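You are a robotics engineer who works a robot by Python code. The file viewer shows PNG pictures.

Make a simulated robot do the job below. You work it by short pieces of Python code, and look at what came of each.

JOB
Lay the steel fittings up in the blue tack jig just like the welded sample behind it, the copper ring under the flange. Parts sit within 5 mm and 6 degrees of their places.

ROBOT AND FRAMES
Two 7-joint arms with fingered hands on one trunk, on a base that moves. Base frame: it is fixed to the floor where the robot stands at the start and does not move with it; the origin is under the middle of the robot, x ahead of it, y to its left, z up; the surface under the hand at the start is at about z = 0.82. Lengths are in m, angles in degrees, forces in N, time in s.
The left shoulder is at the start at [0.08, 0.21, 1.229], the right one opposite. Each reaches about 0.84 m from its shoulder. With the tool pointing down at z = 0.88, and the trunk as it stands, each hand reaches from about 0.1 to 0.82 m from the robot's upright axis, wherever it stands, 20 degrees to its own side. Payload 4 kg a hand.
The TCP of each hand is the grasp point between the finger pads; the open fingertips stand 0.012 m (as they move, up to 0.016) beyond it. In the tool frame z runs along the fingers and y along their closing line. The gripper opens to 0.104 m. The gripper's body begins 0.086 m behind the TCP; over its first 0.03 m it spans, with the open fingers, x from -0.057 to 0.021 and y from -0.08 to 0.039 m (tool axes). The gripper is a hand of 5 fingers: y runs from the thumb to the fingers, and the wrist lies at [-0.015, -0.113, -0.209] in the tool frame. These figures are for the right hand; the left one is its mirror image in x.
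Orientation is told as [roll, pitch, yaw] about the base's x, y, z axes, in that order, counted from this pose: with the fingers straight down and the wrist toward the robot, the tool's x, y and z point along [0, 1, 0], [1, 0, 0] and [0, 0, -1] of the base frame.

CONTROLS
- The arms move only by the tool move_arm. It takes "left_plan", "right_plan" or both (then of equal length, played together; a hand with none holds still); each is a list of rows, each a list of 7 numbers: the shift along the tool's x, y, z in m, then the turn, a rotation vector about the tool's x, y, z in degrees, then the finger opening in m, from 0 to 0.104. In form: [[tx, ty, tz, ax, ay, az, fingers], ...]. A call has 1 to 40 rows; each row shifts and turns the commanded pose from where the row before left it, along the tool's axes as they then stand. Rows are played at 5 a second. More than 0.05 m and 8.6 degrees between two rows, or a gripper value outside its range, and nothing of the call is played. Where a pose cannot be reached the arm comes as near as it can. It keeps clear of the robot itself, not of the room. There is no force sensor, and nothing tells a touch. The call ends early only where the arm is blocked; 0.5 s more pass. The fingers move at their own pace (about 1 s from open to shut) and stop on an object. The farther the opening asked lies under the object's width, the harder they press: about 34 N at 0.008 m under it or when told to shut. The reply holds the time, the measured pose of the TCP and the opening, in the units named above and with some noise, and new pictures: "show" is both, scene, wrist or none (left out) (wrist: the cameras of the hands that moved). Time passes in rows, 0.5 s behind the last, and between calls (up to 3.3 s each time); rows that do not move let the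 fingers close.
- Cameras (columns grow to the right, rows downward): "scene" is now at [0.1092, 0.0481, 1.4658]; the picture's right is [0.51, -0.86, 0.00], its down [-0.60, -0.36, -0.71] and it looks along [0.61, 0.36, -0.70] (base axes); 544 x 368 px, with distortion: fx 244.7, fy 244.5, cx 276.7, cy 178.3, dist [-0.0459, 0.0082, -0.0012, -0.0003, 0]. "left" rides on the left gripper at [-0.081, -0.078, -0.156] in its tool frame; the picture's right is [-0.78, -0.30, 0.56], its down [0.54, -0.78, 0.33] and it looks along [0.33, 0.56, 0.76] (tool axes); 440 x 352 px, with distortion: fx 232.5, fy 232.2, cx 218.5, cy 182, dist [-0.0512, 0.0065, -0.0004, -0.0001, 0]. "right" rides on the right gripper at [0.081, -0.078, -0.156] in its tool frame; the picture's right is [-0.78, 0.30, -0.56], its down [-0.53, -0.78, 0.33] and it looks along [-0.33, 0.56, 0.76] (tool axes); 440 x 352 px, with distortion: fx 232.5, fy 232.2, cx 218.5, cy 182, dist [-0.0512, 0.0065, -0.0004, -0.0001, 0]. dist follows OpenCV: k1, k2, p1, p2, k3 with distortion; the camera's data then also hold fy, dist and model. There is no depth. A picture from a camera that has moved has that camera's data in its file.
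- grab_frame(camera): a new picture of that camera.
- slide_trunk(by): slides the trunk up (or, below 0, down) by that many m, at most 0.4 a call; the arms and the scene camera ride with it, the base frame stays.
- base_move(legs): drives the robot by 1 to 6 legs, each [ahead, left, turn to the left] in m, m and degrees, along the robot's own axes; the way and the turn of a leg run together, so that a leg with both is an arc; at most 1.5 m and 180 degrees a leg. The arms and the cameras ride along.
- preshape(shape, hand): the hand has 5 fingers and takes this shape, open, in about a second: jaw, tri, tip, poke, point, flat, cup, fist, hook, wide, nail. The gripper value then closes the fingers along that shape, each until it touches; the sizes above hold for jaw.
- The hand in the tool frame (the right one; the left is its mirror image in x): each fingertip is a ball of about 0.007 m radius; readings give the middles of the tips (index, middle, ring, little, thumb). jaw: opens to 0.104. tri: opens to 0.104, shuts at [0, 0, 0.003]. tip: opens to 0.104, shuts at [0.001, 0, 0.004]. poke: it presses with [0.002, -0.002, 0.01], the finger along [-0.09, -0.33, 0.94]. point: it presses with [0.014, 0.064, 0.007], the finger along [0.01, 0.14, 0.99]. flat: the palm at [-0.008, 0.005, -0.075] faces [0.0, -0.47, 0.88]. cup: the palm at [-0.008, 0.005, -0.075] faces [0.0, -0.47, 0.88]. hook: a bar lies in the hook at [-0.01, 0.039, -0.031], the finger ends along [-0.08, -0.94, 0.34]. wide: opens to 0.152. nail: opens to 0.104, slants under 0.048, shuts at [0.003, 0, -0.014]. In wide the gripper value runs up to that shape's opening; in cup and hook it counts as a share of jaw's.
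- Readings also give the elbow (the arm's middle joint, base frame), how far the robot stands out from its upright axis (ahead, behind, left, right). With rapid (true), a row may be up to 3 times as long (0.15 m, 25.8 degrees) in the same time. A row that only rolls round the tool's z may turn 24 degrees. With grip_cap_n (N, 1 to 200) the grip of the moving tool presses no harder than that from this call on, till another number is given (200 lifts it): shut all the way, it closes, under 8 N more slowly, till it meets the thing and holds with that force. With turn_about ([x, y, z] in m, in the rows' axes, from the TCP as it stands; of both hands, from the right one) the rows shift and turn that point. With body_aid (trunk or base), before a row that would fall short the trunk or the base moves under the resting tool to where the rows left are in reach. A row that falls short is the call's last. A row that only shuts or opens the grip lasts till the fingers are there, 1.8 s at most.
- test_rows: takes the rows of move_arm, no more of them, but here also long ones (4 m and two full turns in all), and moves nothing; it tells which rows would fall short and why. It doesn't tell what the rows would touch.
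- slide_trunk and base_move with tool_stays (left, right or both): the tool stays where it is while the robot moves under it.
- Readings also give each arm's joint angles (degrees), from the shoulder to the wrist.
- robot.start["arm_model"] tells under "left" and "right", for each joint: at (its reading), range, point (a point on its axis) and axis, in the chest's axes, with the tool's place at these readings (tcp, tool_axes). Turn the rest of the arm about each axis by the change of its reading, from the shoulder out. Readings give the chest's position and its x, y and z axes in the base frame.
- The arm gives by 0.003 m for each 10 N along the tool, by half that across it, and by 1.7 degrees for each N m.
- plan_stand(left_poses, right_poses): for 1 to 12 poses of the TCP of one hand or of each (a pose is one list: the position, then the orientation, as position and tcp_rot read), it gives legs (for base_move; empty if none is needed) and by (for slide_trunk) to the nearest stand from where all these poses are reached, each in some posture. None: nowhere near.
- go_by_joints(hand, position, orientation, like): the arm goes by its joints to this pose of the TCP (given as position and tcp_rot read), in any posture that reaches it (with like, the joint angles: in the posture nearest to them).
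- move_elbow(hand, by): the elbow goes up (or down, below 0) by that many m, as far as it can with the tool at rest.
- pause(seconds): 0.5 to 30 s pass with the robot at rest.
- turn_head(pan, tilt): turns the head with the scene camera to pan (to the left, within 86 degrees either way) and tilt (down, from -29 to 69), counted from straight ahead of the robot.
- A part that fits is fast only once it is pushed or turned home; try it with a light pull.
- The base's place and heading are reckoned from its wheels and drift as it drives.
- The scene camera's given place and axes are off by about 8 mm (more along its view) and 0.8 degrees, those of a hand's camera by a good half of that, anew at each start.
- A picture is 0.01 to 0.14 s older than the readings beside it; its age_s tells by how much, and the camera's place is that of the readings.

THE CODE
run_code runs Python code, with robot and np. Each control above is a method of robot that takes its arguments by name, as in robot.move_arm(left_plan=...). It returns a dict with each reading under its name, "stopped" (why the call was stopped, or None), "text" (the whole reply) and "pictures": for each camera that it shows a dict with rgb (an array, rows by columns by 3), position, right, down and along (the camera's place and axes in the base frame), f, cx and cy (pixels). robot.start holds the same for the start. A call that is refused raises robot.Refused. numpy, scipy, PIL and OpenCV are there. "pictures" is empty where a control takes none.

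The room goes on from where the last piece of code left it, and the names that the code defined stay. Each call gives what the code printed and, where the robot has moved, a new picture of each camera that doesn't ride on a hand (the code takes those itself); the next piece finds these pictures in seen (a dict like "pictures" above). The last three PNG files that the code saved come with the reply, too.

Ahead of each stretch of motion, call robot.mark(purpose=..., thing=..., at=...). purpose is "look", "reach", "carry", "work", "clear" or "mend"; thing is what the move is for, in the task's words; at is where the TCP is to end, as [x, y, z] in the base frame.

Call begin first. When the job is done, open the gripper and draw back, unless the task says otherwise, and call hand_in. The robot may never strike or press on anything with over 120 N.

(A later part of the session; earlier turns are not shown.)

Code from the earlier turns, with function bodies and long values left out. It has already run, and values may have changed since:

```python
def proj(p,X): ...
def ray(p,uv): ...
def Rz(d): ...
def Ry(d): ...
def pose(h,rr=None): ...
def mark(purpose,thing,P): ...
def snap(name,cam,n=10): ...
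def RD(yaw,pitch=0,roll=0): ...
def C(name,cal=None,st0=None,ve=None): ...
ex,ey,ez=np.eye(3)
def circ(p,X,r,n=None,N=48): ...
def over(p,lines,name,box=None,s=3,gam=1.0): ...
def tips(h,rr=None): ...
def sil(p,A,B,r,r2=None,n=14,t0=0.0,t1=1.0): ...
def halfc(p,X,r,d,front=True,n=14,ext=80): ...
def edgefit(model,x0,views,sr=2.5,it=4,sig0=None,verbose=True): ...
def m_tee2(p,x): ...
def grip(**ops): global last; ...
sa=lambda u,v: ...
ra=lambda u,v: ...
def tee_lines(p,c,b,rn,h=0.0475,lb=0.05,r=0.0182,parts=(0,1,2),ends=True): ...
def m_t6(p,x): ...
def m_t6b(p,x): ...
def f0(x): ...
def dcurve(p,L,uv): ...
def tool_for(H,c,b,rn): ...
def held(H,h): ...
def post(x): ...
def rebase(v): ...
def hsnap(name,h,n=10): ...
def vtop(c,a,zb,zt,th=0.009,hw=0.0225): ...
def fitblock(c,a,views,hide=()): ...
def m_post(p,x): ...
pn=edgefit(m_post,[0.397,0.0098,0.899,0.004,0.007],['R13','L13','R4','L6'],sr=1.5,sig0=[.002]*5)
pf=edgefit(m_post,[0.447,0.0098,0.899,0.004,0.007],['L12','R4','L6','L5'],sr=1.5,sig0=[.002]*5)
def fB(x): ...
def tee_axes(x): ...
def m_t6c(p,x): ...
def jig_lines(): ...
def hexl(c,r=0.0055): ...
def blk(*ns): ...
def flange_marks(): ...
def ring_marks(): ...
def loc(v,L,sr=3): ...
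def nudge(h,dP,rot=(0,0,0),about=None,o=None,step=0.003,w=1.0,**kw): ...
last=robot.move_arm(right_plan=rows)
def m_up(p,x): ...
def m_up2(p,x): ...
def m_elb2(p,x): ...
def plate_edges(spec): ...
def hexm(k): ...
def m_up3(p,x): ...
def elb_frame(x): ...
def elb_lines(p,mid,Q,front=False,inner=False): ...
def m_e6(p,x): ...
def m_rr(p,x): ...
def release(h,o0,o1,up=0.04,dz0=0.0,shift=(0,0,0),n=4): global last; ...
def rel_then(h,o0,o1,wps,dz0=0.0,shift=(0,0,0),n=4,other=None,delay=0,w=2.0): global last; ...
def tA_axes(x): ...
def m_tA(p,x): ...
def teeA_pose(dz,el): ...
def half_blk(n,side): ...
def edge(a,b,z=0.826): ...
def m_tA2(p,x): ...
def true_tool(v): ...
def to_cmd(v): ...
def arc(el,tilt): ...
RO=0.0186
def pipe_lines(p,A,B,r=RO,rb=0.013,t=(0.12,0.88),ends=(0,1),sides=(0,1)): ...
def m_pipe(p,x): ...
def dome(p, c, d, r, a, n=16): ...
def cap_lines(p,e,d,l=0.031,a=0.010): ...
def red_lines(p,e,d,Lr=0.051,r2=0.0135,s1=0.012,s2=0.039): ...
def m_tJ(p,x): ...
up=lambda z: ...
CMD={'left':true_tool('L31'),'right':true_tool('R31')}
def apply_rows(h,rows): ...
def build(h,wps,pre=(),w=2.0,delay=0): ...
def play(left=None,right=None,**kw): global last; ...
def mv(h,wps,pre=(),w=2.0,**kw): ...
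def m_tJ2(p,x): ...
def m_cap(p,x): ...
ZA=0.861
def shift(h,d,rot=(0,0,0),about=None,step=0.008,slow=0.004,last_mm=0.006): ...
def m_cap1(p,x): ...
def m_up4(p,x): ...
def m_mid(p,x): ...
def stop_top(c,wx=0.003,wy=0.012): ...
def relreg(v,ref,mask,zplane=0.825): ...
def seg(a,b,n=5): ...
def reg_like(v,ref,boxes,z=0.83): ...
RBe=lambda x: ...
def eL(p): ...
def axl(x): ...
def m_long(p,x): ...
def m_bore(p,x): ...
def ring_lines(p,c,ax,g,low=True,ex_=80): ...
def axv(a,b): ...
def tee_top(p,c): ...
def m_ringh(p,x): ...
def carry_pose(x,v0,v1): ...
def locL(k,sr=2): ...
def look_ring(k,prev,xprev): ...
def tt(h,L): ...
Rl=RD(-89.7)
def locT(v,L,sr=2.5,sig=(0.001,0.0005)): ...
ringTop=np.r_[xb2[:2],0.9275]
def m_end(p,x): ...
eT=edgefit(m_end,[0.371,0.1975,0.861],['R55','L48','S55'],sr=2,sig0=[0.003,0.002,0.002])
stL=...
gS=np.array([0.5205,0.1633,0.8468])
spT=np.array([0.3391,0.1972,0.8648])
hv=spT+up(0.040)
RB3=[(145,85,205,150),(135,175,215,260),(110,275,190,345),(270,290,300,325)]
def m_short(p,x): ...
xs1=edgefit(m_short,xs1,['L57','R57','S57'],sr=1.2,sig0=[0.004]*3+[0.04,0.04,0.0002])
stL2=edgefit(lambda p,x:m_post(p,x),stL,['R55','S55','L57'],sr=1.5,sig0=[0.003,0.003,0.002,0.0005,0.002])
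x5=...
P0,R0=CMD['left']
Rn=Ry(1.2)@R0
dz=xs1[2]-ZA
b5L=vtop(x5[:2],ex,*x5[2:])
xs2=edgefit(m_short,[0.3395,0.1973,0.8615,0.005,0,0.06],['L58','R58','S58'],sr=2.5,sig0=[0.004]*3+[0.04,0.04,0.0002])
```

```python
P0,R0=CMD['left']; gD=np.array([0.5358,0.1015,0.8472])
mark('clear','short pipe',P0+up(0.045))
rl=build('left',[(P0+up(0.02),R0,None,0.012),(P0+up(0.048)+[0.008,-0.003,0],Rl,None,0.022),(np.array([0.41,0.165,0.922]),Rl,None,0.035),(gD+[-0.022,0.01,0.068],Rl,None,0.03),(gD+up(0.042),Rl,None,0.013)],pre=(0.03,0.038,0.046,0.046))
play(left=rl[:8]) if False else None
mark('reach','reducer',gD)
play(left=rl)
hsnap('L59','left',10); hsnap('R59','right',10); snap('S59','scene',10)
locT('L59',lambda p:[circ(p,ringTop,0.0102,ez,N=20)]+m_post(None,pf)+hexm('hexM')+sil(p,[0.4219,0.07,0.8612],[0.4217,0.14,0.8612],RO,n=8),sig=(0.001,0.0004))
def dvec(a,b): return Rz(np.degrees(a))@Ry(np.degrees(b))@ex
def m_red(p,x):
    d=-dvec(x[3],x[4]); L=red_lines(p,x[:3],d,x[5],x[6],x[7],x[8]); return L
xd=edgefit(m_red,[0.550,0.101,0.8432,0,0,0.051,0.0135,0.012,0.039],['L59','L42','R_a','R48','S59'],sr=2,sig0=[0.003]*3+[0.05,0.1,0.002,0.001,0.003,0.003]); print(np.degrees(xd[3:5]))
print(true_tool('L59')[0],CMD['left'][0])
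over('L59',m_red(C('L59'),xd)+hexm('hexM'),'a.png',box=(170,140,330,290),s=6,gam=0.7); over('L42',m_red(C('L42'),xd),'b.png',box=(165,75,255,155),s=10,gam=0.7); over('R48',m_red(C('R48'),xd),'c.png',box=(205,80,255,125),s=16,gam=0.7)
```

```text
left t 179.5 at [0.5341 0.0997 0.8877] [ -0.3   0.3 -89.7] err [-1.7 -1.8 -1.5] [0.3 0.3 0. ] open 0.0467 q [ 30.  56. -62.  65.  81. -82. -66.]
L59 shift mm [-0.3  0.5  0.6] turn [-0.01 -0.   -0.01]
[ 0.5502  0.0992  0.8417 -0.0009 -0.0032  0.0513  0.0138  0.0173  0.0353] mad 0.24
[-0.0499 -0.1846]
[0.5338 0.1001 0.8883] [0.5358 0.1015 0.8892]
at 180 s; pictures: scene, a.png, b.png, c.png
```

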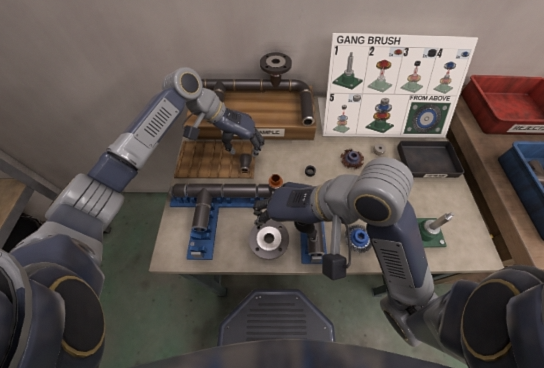

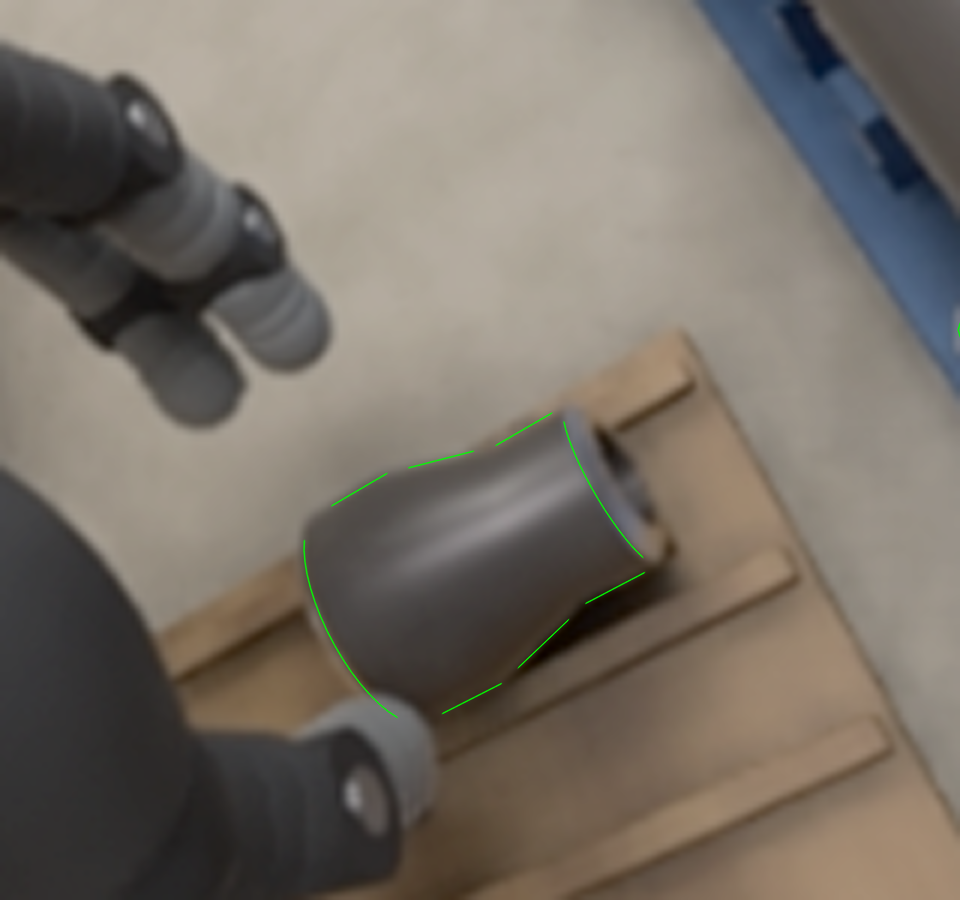

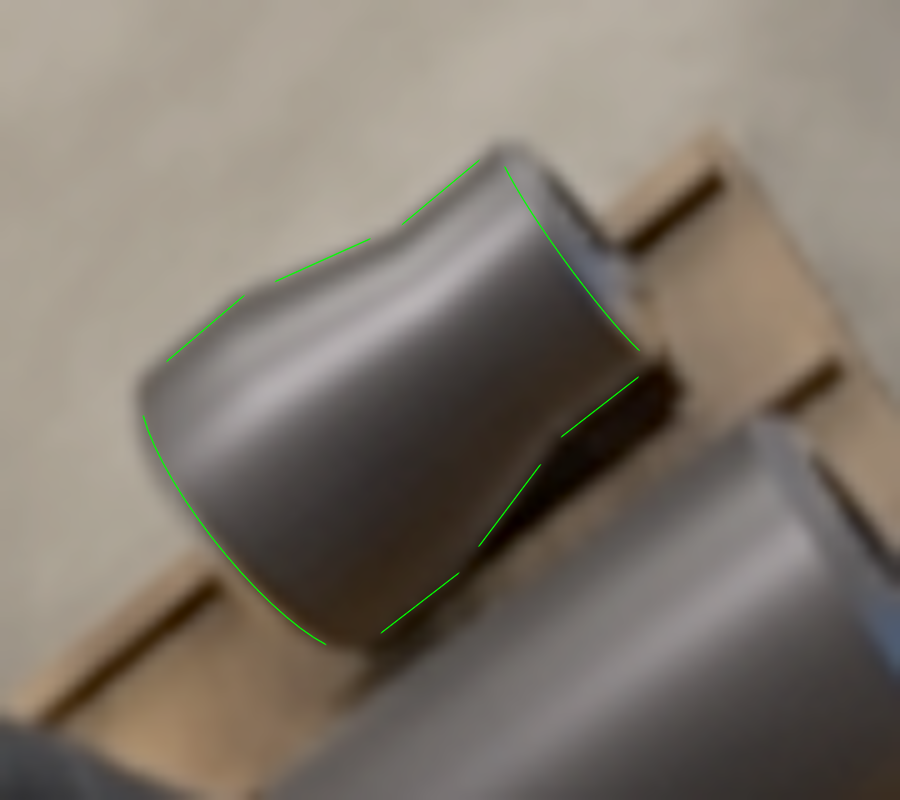

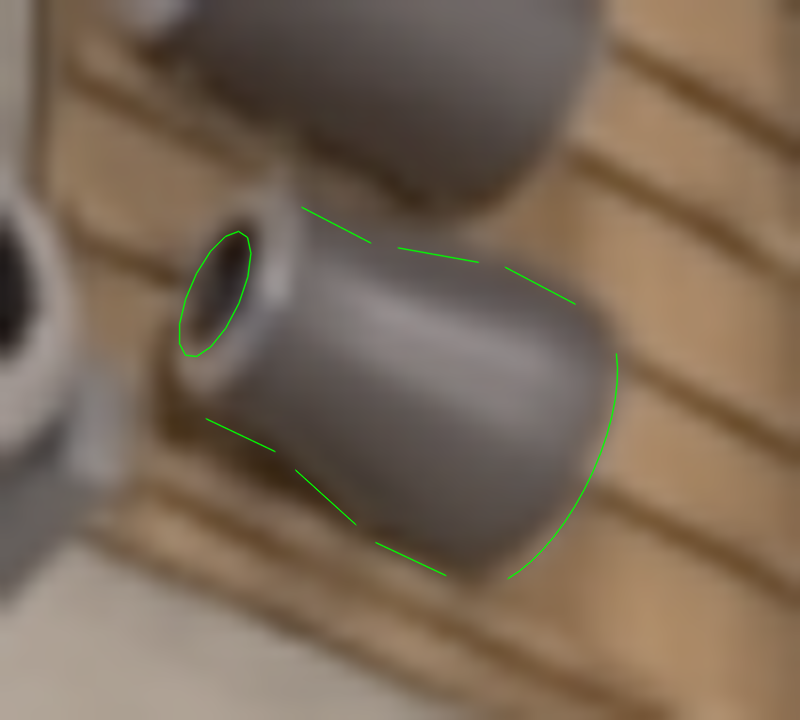

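```python
gD=np.array([0.5373,0.1014,0.8474])
mark('reach','reducer',gD)
mv('left',[(gD+up(0.025),Rl,None,0.012),(gD+up(0.006),Rl,None,0.01),(gD,Rl,None,0.004)],w=1.2)
hsnap('L60','left',10); print(tips('left'))
gr=xd[5:]
def m_red2(p,x,part=None):
    d=-dvec(x[3],x[4]); L=red_lines(p,x[:3],d,*gr); S=x[:3]+gr[0]*d
    L=L+[circ(p,S,0.0078,d,N=20),halfc(p,S-0.003*d,gr[1],d,ext=60)]
    return L if p['cam']!='left' else L[:2]+L[3:]
x_=edgefit(m_red2,[0.5502,0.1003,0.843,0,0],['L60'],sr=3,sig0=[0.003,0.003,0.0005,0.03,0.002])
print(x_[:3]-pose('left')[0])
over('L60',m_red2(C('L60'),x_),'a.png',box=(150,130,330,300),s=5,gam=0.7)
```

```text
left t 181.2 at [0.5358 0.101  0.8469] [ -0.2   0.3 -89.7] err [-1.5 -0.4 -0.5] [0.3 0.2 0. ] open 0.0467 q [ 29.  52. -63.  61.  79. -78. -71.]
[[0.5268 0.0715 0.8425]
 [0.5444 0.0712 0.843 ]
 [0.5601 0.108  0.9014]
 [0.5737 0.1091 0.9086]
 [0.5362 0.132  0.8445]]
[ 0.5506  0.1003  0.8419  0.0013 -0.0011] mad 0.20
[ 0.0148 -0.0007 -0.005 ]
at 181 s; pictures: scene, a.png
```

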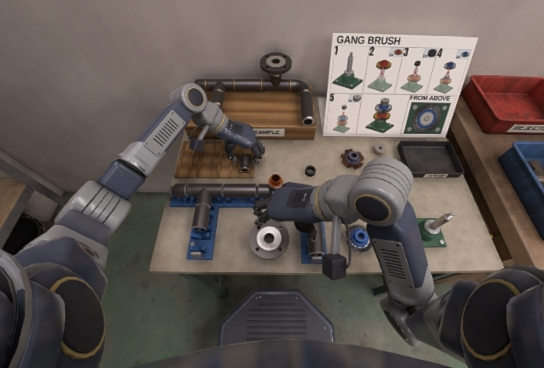

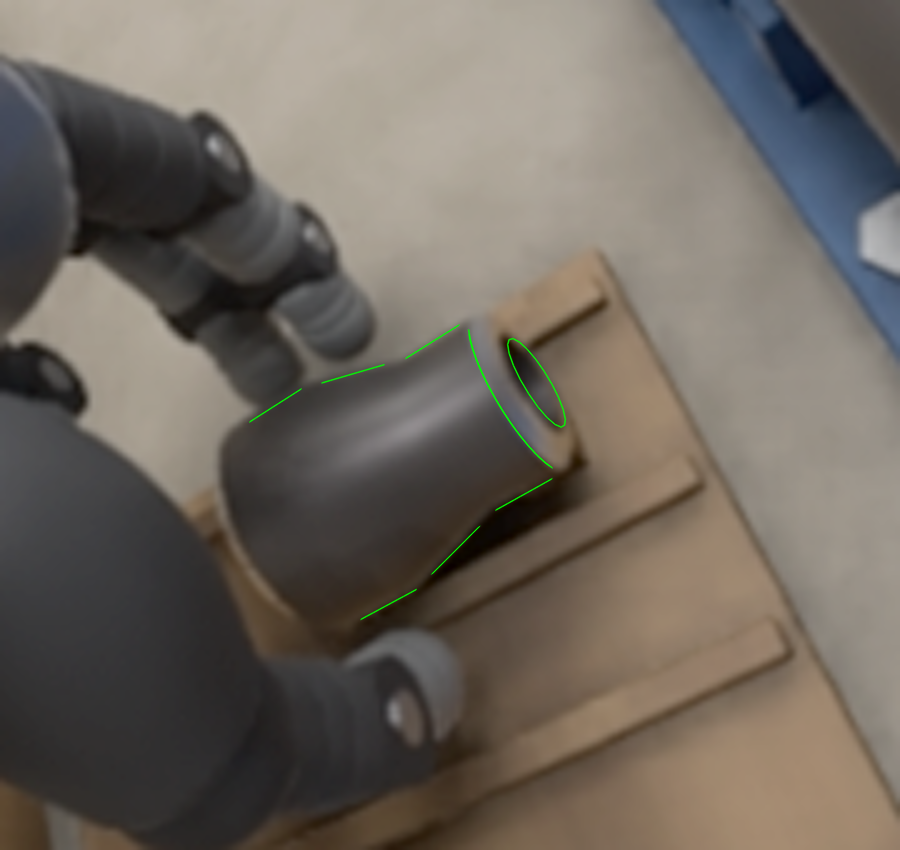

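```python
play(left=[[0,0,0,0,0,0,0.018]]); print(tips('left'))
hsnap('L61','left',10)
x_=edgefit(m_red2,x_,['L61'],sr=3,sig0=[0.003,0.003,0.0005,0.08,0.03]); print(np.degrees(x_[3:]))
over('L61',m_red2(C('L61'),x_),'a.png',box=(150,130,330,300),s=5,gam=0.7)
rdT=np.array([0.3073-0.0148+0.0015,0.1972,0.8655]); hv=rdT+up(0.040)
tt('left',[(gD+up(0.06),Rl),(np.array([0.49,0.125,0.926]),Rl),(np.array([0.34,0.185,0.926]),Rl),(hv+up(0.012),Rl),(rdT,Rl),(rdT+up(0.06),Rl)])
```

```text
left t 182.1 at [0.5358 0.1012 0.8466] [ -0.2   0.3 -89.7] err [-1.5 -0.2 -0.8] [0.3 0.2 0. ] open 0.0305 q [ 29.  52. -63.  61.  79. -78. -71.]
[[0.5271 0.0788 0.8433]
 [0.5449 0.0783 0.8429]
 [0.5608 0.1083 0.9043]
 [0.5716 0.1088 0.9106]
 [0.5353 0.1242 0.8435]]
[ 0.5512  0.1027  0.8421  0.0596 -0.0311] mad 0.20
[ 3.4144 -1.7819]
every row is in reach
at 182 s; pictures: scene, a.png
```

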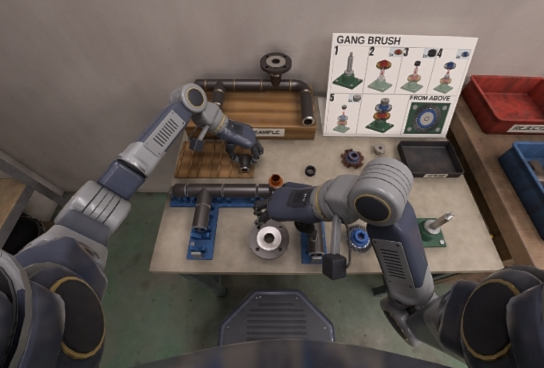

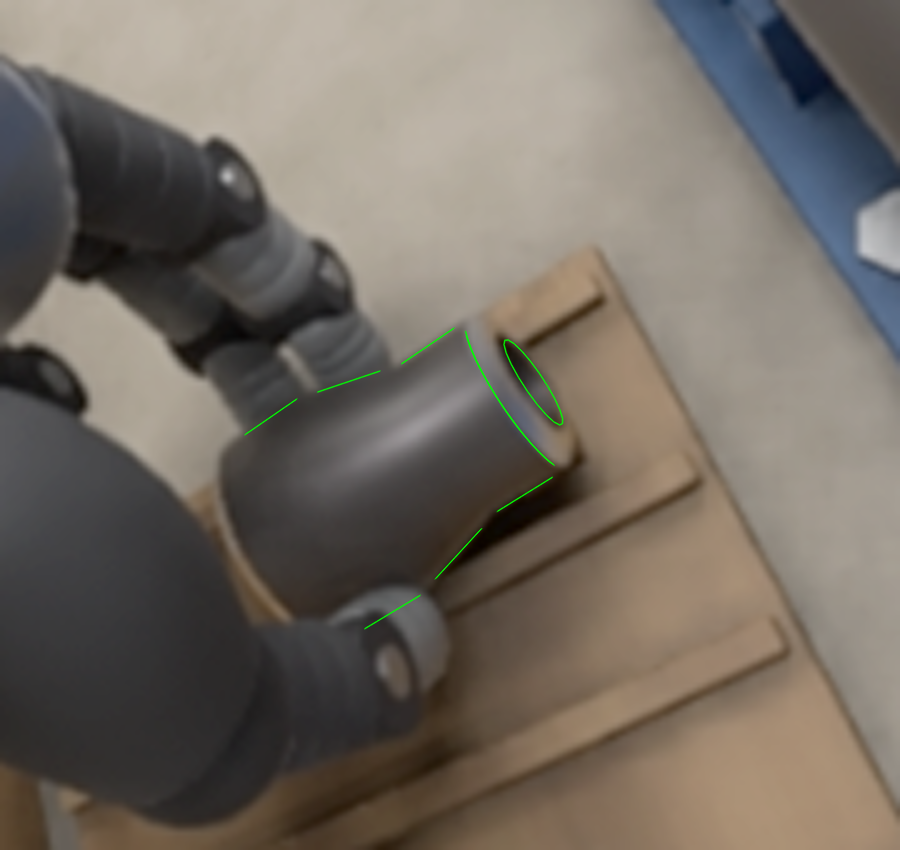

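```python
mark('carry','reducer',rdT)
mv('left',[(gD+up(0.012),Rl,None,0.007),(gD+up(0.055)+[-0.005,0.002,0],Rl,None,0.018),(np.array([0.495,0.120,0.926]),Rl,None,0.026),(np.array([0.345,0.182,0.926]),Rl,None,0.03),(hv+[0.003,-0.001,0.014],Rl,None,0.018),(hv,Rl,None,0.008)])
print(tips('left'))
hsnap('L62','left',10); hsnap('R62','right',10); snap('S62','scene',10)
reg_like('R62','R55',RB3[1:]+[(145,90,175,135)])
locT('L62',half_blk('b4',1)+b5L+m_post(None,stL2)+flange_marks(),sig=(0.001,0.0006))
def m_red3(p,x):
    d=-dvec(x[3],x[4]); e=x[:3]; S=e+gr[0]*d; L=[circ(p,S,0.0078,d,N=20),halfc(p,S-0.003*d,gr[1],d,ext=60)]+sil(p,e+gr[3]*d,S,gr[1],n=6,t0=0.1,t1=0.7)
    if p['cam']=='left': L+=sil(p,e+gr[2]*d,e+gr[3]*d,RO,gr[1],n=6,t0=0.4,t1=0.9)+[halfc(p,e+0.003*d,RO,d,ext=50)]
    return L
xd1=edgefit(m_red3,[0.3075,0.1975,0.901,0,0],['L62','R62','S62'],sr=3,sig0=[0.004]*3+[0.06,0.06])
xd1=edgefit(m_red3,xd1,['L62','R62','S62'],sr=1.3,sig0=[0.004]*3+[0.06,0.06]); print(np.degrees(xd1[3:]),'small end',xd1[:3]-gr[0]*dvec(*xd1[3:]))
reg_like('R59','R55',RB3[1:]+[(145,90,175,135)])
xs3=edgefit(lambda p,x:pipe_lines(p,*axl(x)[:2])+[halfc(p,axl(x)[0]+0.003*ex,RO,ex,ext=60)],[0.3398,0.1972,0.861,0.005,0,0.06],['R59','S59'],sr=2,sig0=[0.003,0.001,0.001,0.01,0.01,0.0002]); print(axl(xs3))
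over('L62',m_red3(C('L62'),xd1)+m_post(None,stL2)+b5L,'a.png',box=(170,160,370,310),s=6,gam=0.7); over('R62',m_red3(C('R62'),xd1)+m_post(None,stL2)+pipe_lines(C('R62'),*axl(xs3)[:2]),'b.png',box=(145,50,285,160),s=8,gam=0.7)
```

```text
left t 186.0 at [0.2919 0.1964 0.906 ] [ -0.2   0.3 -89.7] err [-2.1 -0.8  0.5] [0.3 0.2 0. ] open 0.0247 q [ 95.  39. -92. 119.  78. -98. -65.]
[[0.2824 0.1751 0.9023]
 [0.3002 0.1747 0.9015]
 [0.3172 0.2    0.9721]
 [0.3293 0.2011 0.9772]
 [0.2918 0.2201 0.9033]]
R62 61 [-0.3 -0.3 -2.4  1.7 -0.2 -2.4] 0.06240175638870937
L62 shift mm [ 0.4 -0.   1.1] turn [-0.   -0.   -0.04]
[ 0.3078  0.1986  0.9029  0.07   -0.0377] mad 0.52
[ 0.3078  0.1988  0.9026  0.0744 -0.031 ] mad 0.21
[ 4.261  -1.7753] small end [0.2567 0.195  0.901 ]
R59 67 [-0.1  0.2 -2.5  0.2  0.1 -3.9] 0.036968991557330355
[ 0.3433  0.1962  0.8614  0.006  -0.0025  0.0674] mad 0.14
(array([0.3096, 0.196 , 0.8613]), array([0.377 , 0.1964, 0.8615]), array([1.    , 0.006 , 0.0025]))
at 186 s; pictures: scene, a.png, b.png
```

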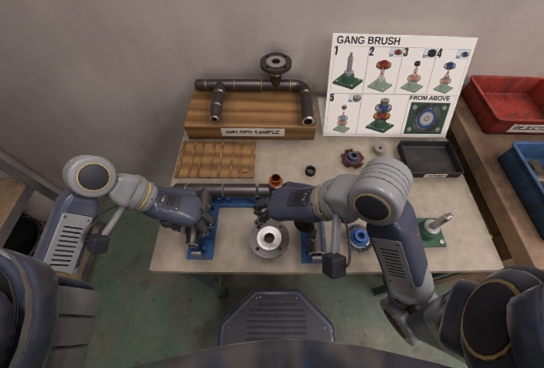

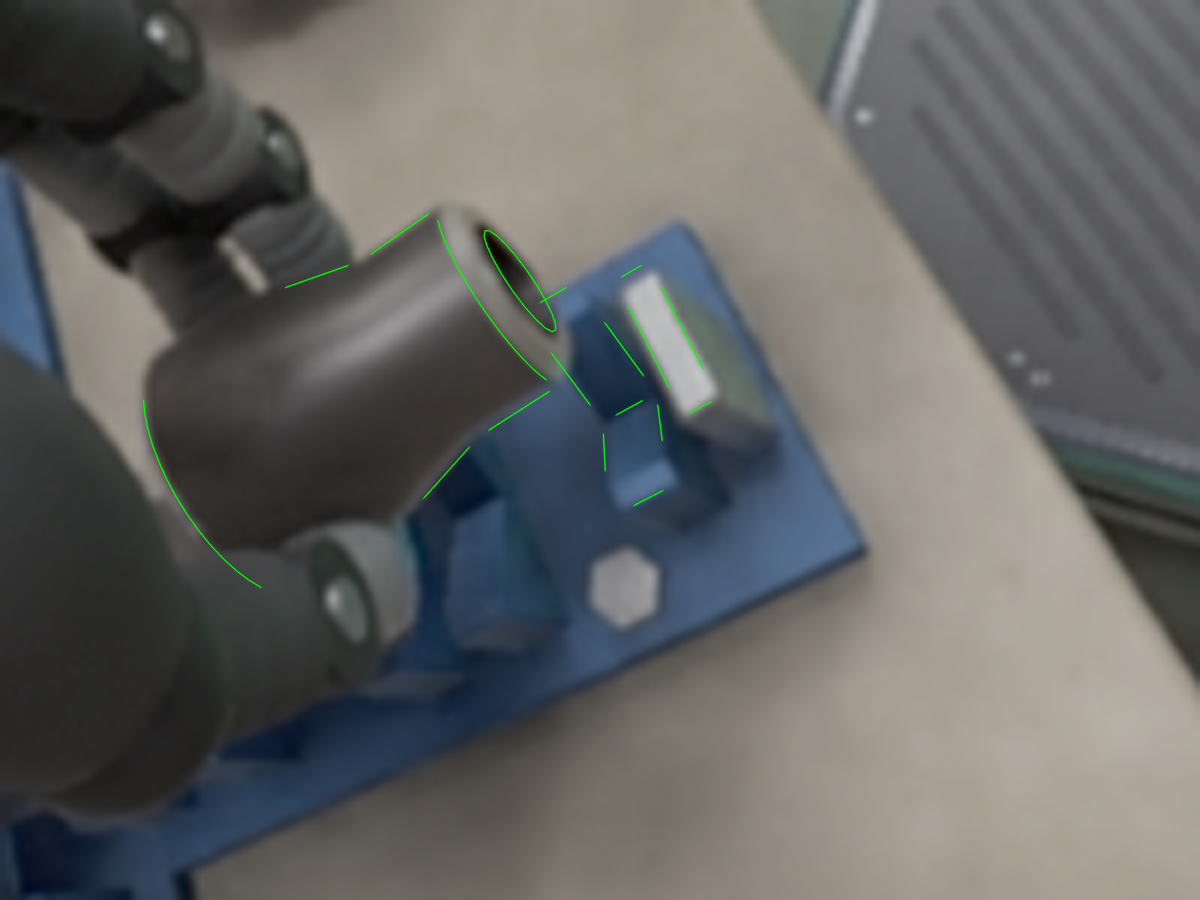

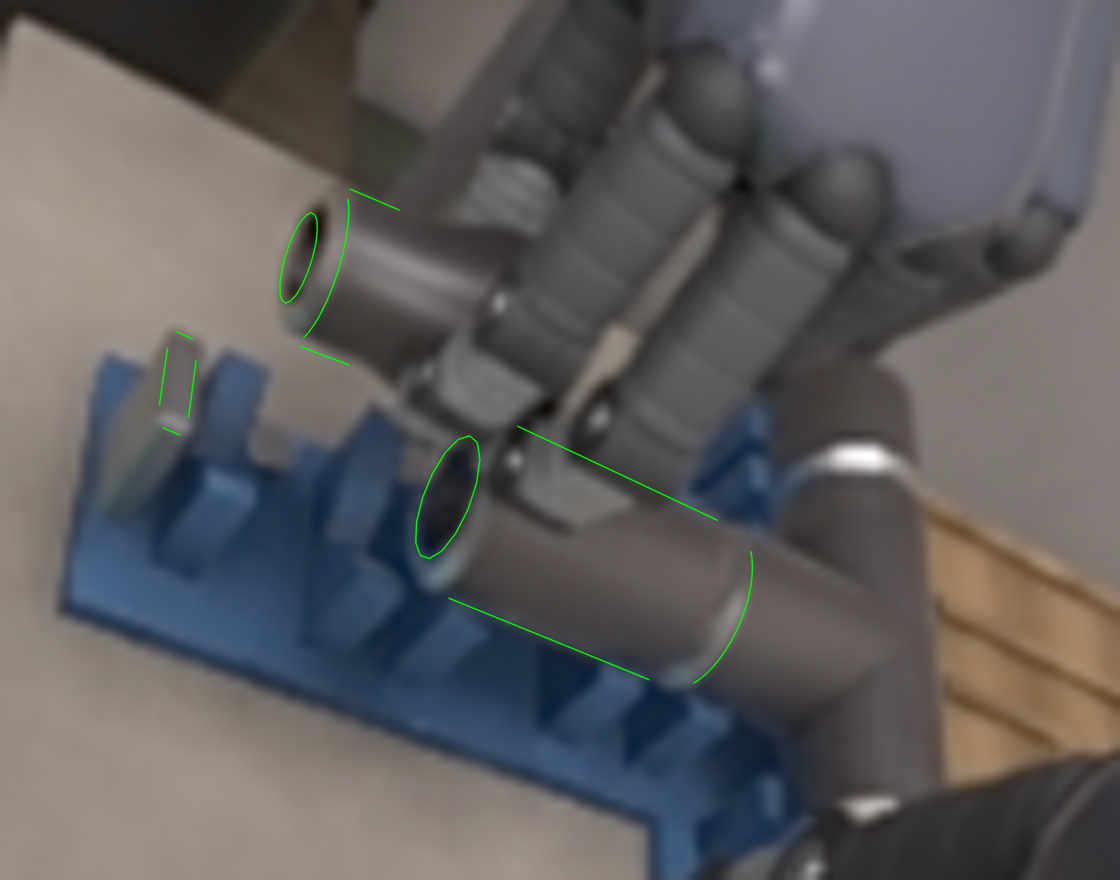

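```python
P0,R0=CMD['left']; cD=xd1[:3]-gr[0]/2*dvec(*xd1[3:]); print(cD)
Q=Rz(0.3)@Ry(-np.degrees(xd1[4])*0.8)@Rz(-np.degrees(xd1[3])); cT=np.array([0.2820,0.1969,cD[2]]); Pn=cT+Q@(P0-cD); Rn=Q@R0
mv('left',[(Pn+[-0.0008,0,-0.001],Rn,None,0.003),(Pn+[-0.0008,0,-0.010],Rn,None,0.005),(Pn+[0,0,-0.022],Rn,None,0.006)],w=1.2)
def look_red(k,guess):
    hsnap('L'+k,'left',10); hsnap('R'+k,'right',10); snap('S'+k,'scene',10)
    reg_like('R'+k,'R55',RB3[1:]+[(145,90,168,135)])
    locT('L'+k,m_post(None,stL2)+flange_marks()+[l for l in b5L if l.mean(0)[1]>0.205],sig=(0.001,0.0006))
    x=edgefit(m_red3,guess,['L'+k,'R'+k,'S'+k],sr=2.5,sig0=[0.004]*3+[0.06,0.06])
    x=edgefit(m_red3,x,['L'+k,'R'+k,'S'+k],sr=1.3,sig0=[0.004]*3+[0.06,0.06]); print(np.degrees(x[3:]),'small end',x[:3]-gr[0]*dvec(*x[3:]))
    over('L'+k,m_red3(C('L'+k),x)+m_post(None,stL2),'a.png',box=(170,160,370,310),s=6,gam=0.7); over('R'+k,m_red3(C('R'+k),x)+m_post(None,stL2)+pipe_lines(C('R'+k),*axl(xs3)[:2]),'b.png',box=(145,50,285,160),s=8,gam=0.7)
    return x
xd2=look_red('63',[0.3077,0.197,0.880,0.005,0])
```

```text
[0.2822 0.1969 0.9018]
left t 187.5 at [0.2915 0.1952 0.8833] [ -1.5   0.2 -93.8] err [-2.3 -1.2  0.1] [ 0.3  0.1 -0.1] open 0.0247 q [ 94.  39. -95. 115.  77. -97. -70.]
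R63 62 [-0.1 -0.  -2.4  1.   0.1 -2.5] 0.0501999731684748
L63 shift mm [-0.3  1.1  1.8] turn [-0.01 -0.    0.01]
[ 0.307   0.1968  0.8801 -0.0071 -0.0227] mad 0.41
[ 0.3071  0.1971  0.88   -0.0017 -0.0209] mad 0.20
[-0.0974 -1.2001] small end [0.2558 0.1971 0.8789]
at 188 s; pictures: scene, a.png, b.png
```

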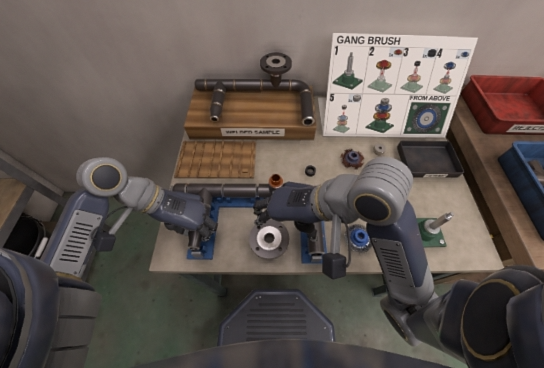

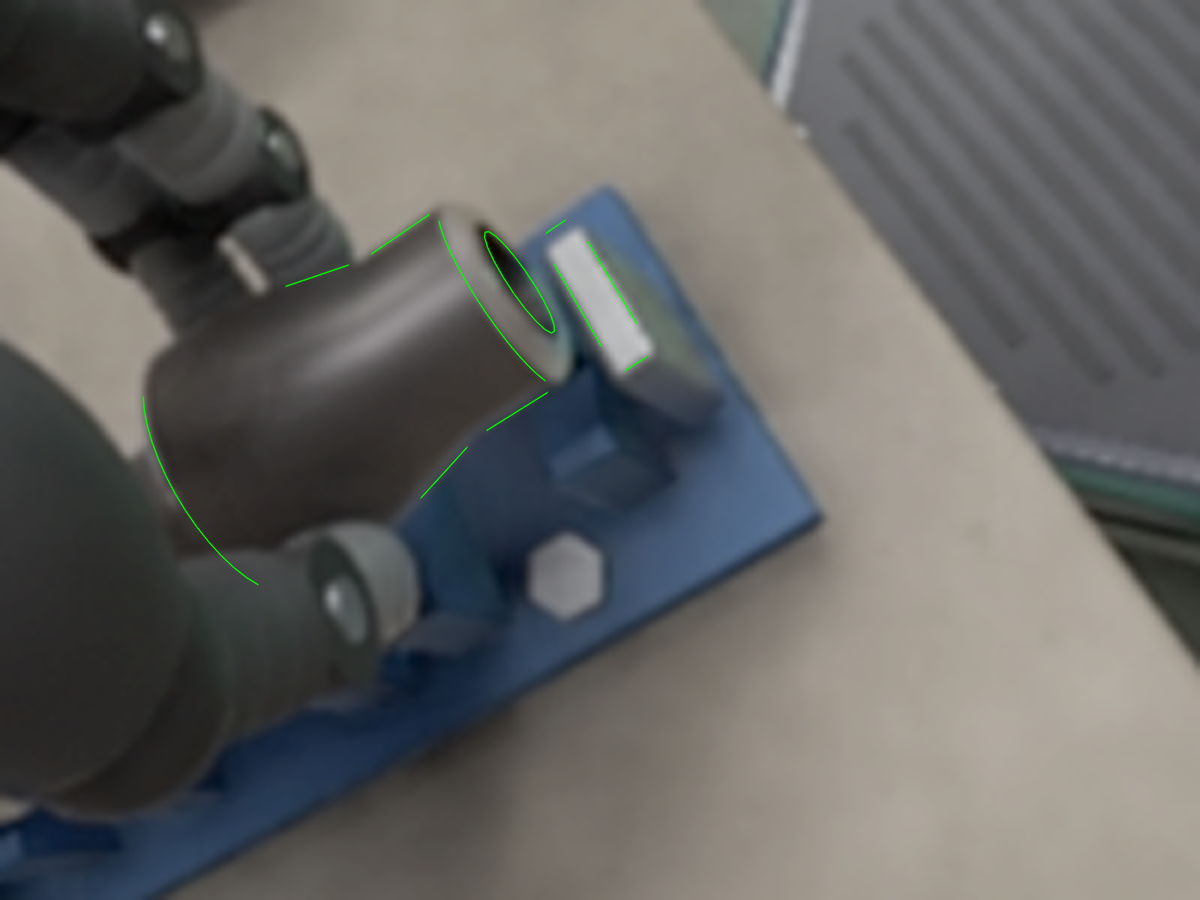

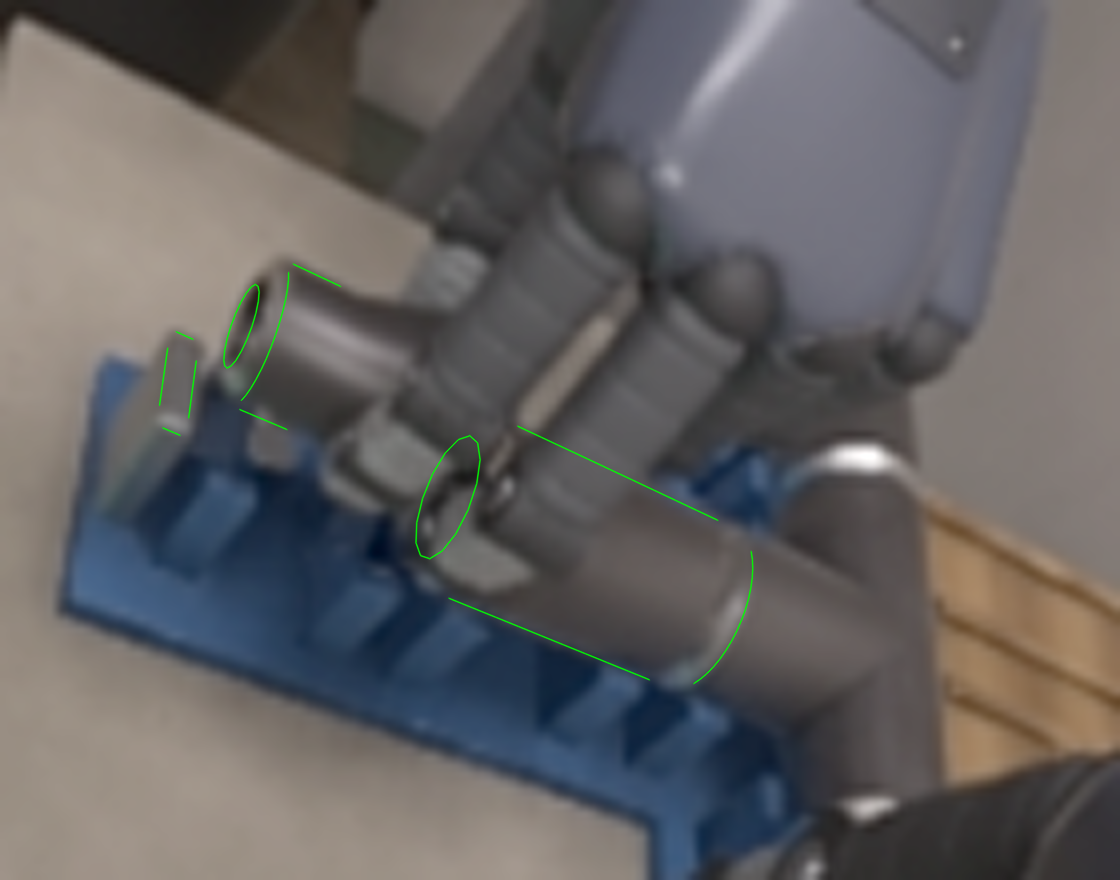

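```python
P0,R0=CMD['left']; Rn=Ry(0.8)@R0
mv('left',[(P0+[0.0014,0,-0.002],Rn,None,0.003),(P0+[0.0014,0,-0.010],Rn,None,0.004),(P0+[0.001,0,-0.0182],Rn,None,0.004)],w=1.2)
xd3=look_red('64',[0.308,0.197,0.8615,0.005,0]); print(tips('left'))
```

```text
left t 189.2 at [0.2937 0.1965 0.8658] [ -1.9  -0.2 -93.8] err [-1.1  0.1  0.8] [-0.1 -0.3 -0.1] open 0.0253 q [ 95.  38. -97. 112.  75. -96. -72.]
R64 64 [-0.2  0.4 -2.4  0.3 -0.1 -2.5] 0.04651072646257148
L64 shift mm [-0.3 -1.1  0.4] turn [-0.    0.   -0.02]
[ 0.3078  0.1962  0.8607 -0.0004  0.0239] mad 0.54
[0.308  0.1964 0.8605 0.0077 0.0249] mad 0.18
[0.4407 1.4242] small end [0.2567 0.196  0.8618]
[[0.2826 0.1759 0.8626]
 [0.3012 0.174  0.8618]
 [0.3212 0.1987 0.9311]
 [0.3335 0.199  0.9358]
 [0.2939 0.2206 0.8624]]
at 189 s; pictures: scene, a.png, b.png
```

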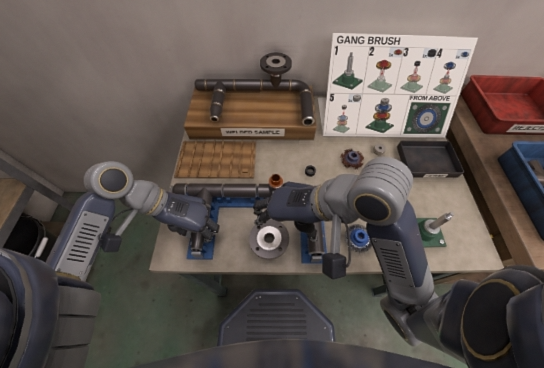

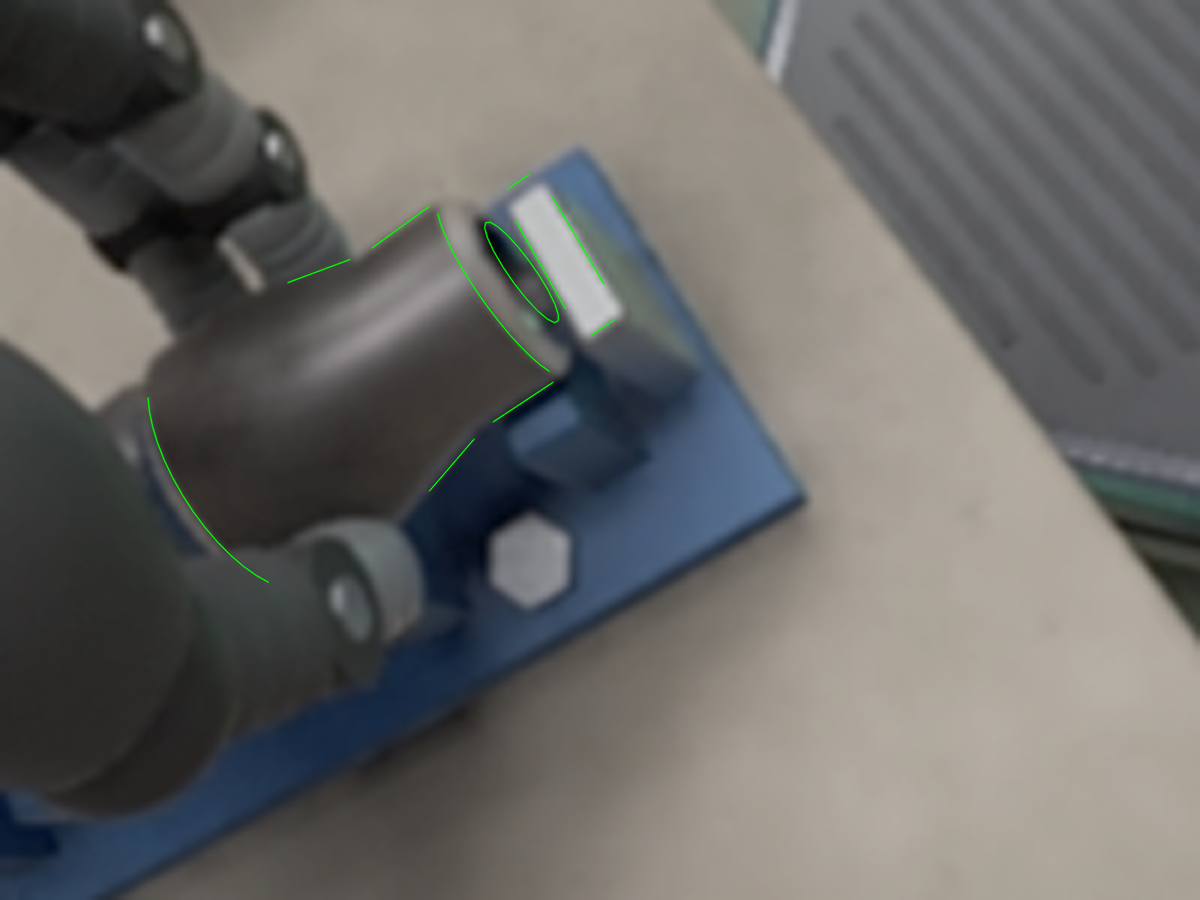

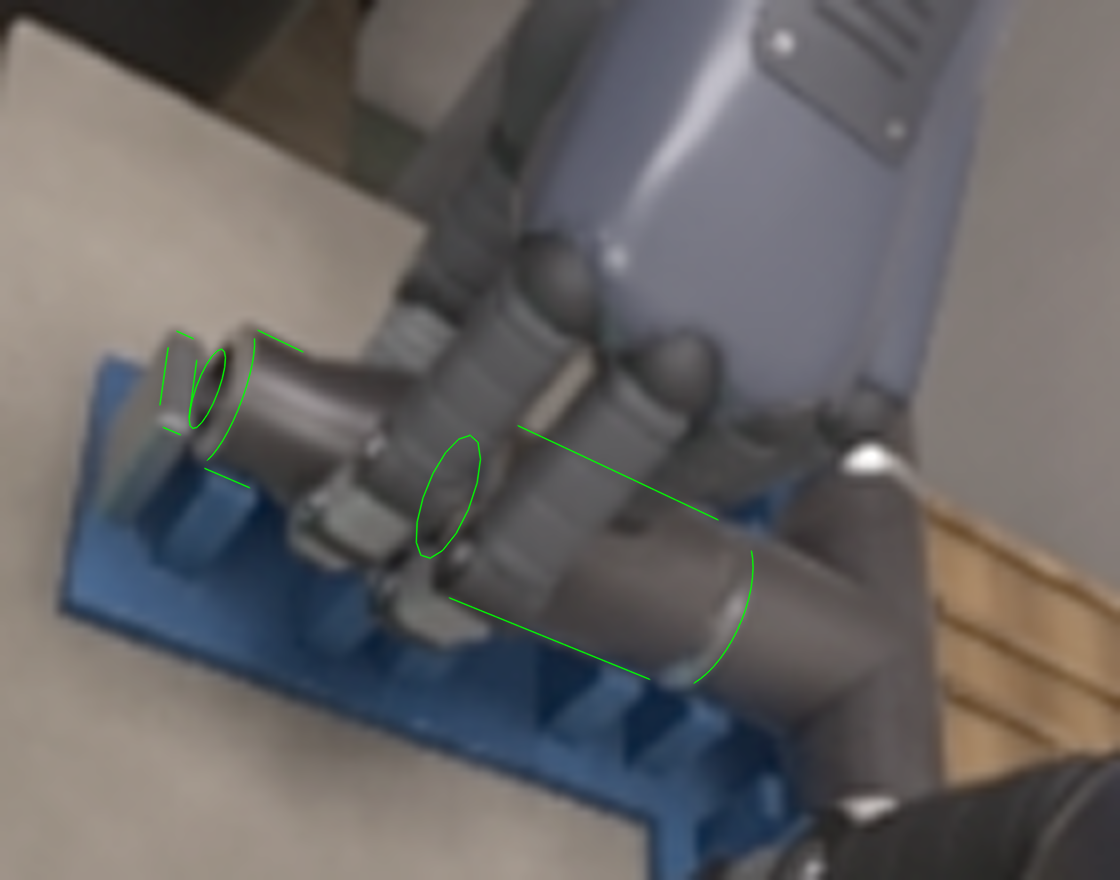

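```python
P0,R0=CMD['left']; wL=np.array([0.325,0.245,0.945])
mark('clear','reducer',wL)
mv('left',[(P0+up(0.02),R0,None,0.012),(P0+up(0.05)+[0.005,0.008,0],RD(-85),None,0.022),(wL,RD(-62),None,0.03)],pre=(0.03,0.038,0.046,0.046))
hsnap('L65','left',10); hsnap('R65','right',10); snap('S65','scene',10)
print(last['right_opening'],np.array(last['right_fingertips']))
over('L65',flange_marks(),'a.png',s=2.5,gam=0.7); over('R65',flange_marks(),'b.png',s=2.5,gam=0.7)
```

```text
left t 192.7 at [0.323  0.2443 0.9464] [ -0.3   0.3 -61.8] err [-2.  -0.7  1.4] [0.1 0.4 0.2] open 0.0458 q [ 99.  41. -81. 122.  77. -95. -45.]
0.0988 [[ 0.0079  0.059   0.0027]
 [-0.0086  0.0594  0.0042]
 [-0.0252 -0.0067 -0.0546]
 [-0.0372 -0.0085 -0.0624]
 [-0.0001 -0.0595  0.0023]]
at 193 s; pictures: scene, a.png, b.png
```

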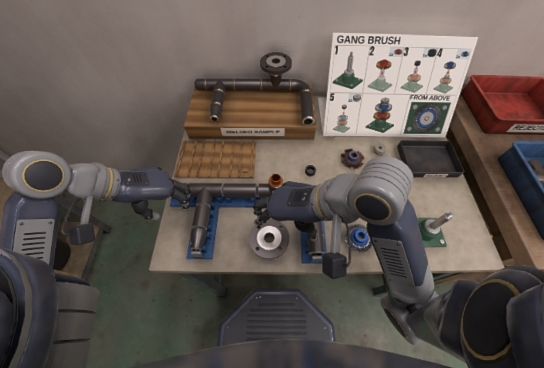

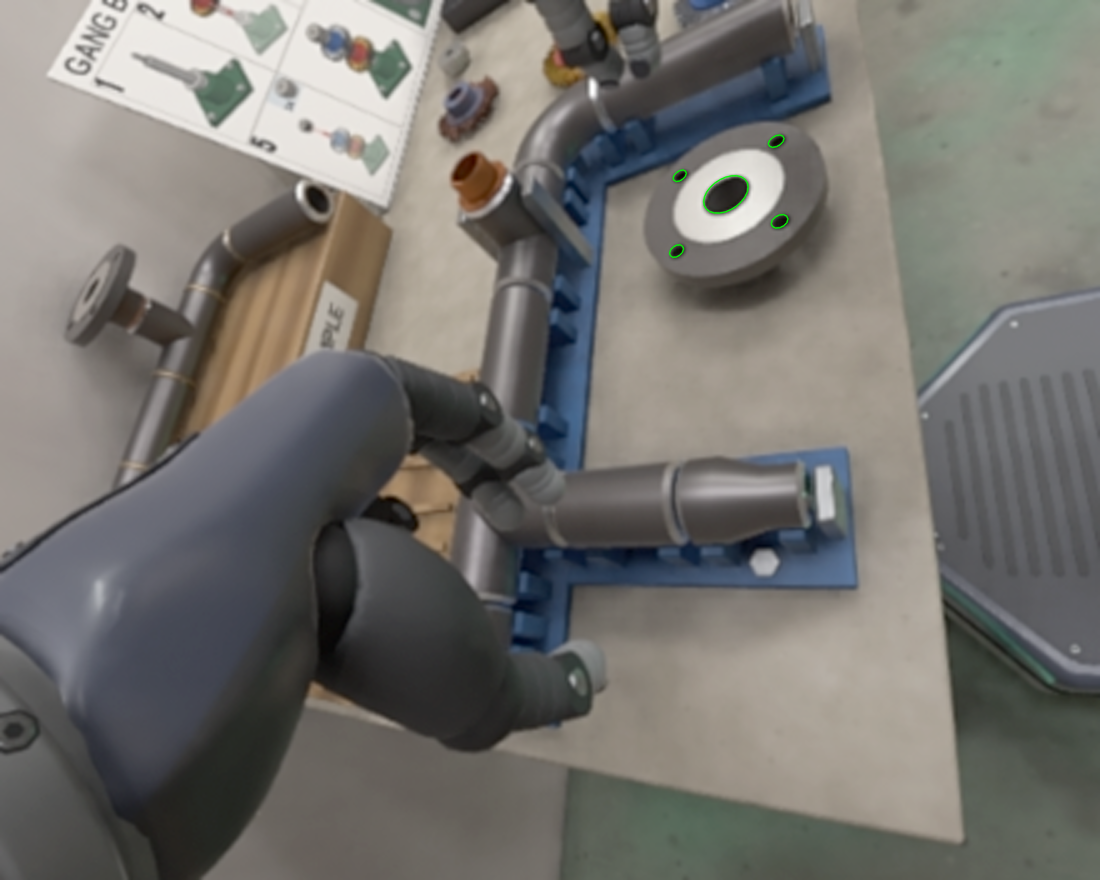

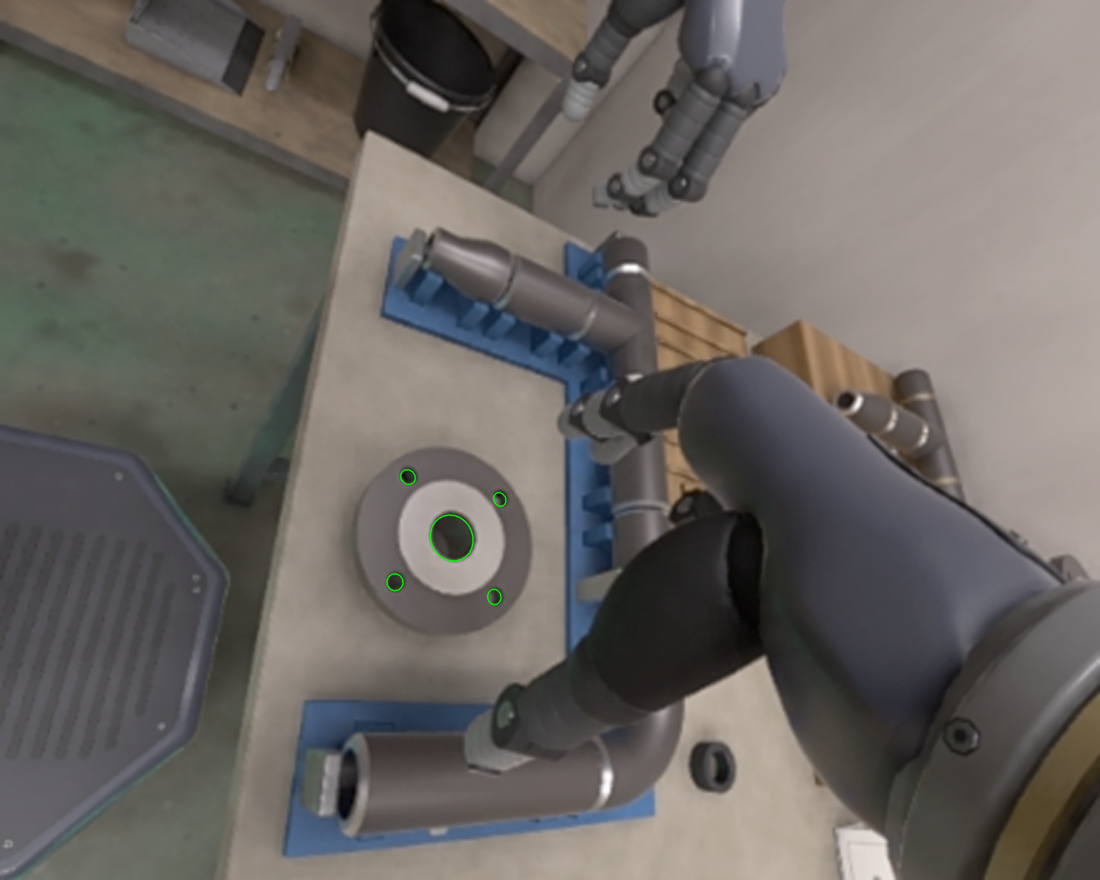

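```python
locT('L65',lambda p:flange_marks()+m_post(None,stL2)+hexm('hexL')[:0]+m_post(None,pn)+[circ(p,ringTop,0.0102,ez,N=20)],sig=(0.001,0.0006))
reg_like('R65','R55',RB3[1:])
def m_disc(p,x):
    c=np.array([x[0],x[1],x[2]]); return [circ(p,c,x[3],ez,N=48)[:-1], halfc(p,np.array([x[0],x[1],x[4]]),x[3],ez,ext=60,n=16)]
def m_disc(p,x):
    c=np.array([x[0],x[1],x[2]]); v=p['position']-c; v[2]=0; v/=np.linalg.norm(v); w=np.cross(ez,v); t=np.radians(np.linspace(80,280,30))[:,None]
    L=[c+x[3]*(np.cos(t)*v+np.sin(t)*w),halfc(p,np.array([x[0],x[1],x[4]]),x[3],ez,ext=80,n=24),circ(p,np.array([x[0],x[1],x[5]]),x[6],ez,N=36)]
    return L
xF=edgefit(m_disc,[0.2922,0.0228,0.854,0.0495,0.842,0.8555,0.029],['L65','R65','L48','R48','L57'],sr=2.5,sig0=[0.003]*7)
def in_plane(v,uv,xt):
    p=C(v); P,R=true_tool(v); o=(p['position']-P)@R; d=ray(p,np.array(uv))@R; return o+d*(xt-o[0])/d[0]
over('R65',m_disc(C('R65'),xF),'a.png',box=(130,130,330,330),s=5,gam=0.7)
over('L65',m_disc(C('L65'),xF),'b.png',box=(170,0,350,130),s=6,gam=0.7)
for xt in(0.006,0.009): print('thumb',in_plane('R65',(203,285),xt))
for uv in((231,164),(245.5,158.5)): print('index',in_plane('R65',uv,0.015))
print('thumb@0.046 (left)',in_plane('L65',(231.5,272),-0.008))
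print(proj(C('R65'),true_tool('R65')[0]+np.array(last['right_fingertips'])@true_tool('R65')[1].T))
```

```text
L65 shift mm [ 0.5 -0.6  0. ] turn [-0.02  0.03  0.03]
R65 57 [-0.2  0.1 -2.3  0.3 -0.2 -2.5] 0.039651127846440204
[0.2922 0.023  0.8544 0.0496 0.8426 0.8557 0.0302] mad 0.15
thumb [ 0.006  -0.0534 -0.0151]
thumb [ 0.009  -0.0545 -0.0206]
index [ 0.015   0.0524 -0.011 ]
index [ 0.015   0.0466 -0.0337]
thumb@0.046 (left) [-0.008  -0.0401 -0.0145]
[[229.9184 168.508 ]
 [241.4478 177.7194]
 [289.625  234.2413]
 [309.7427 242.5629]
 [194.7987 296.2788]]
at 193 s; pictures: a.png, b.png
```

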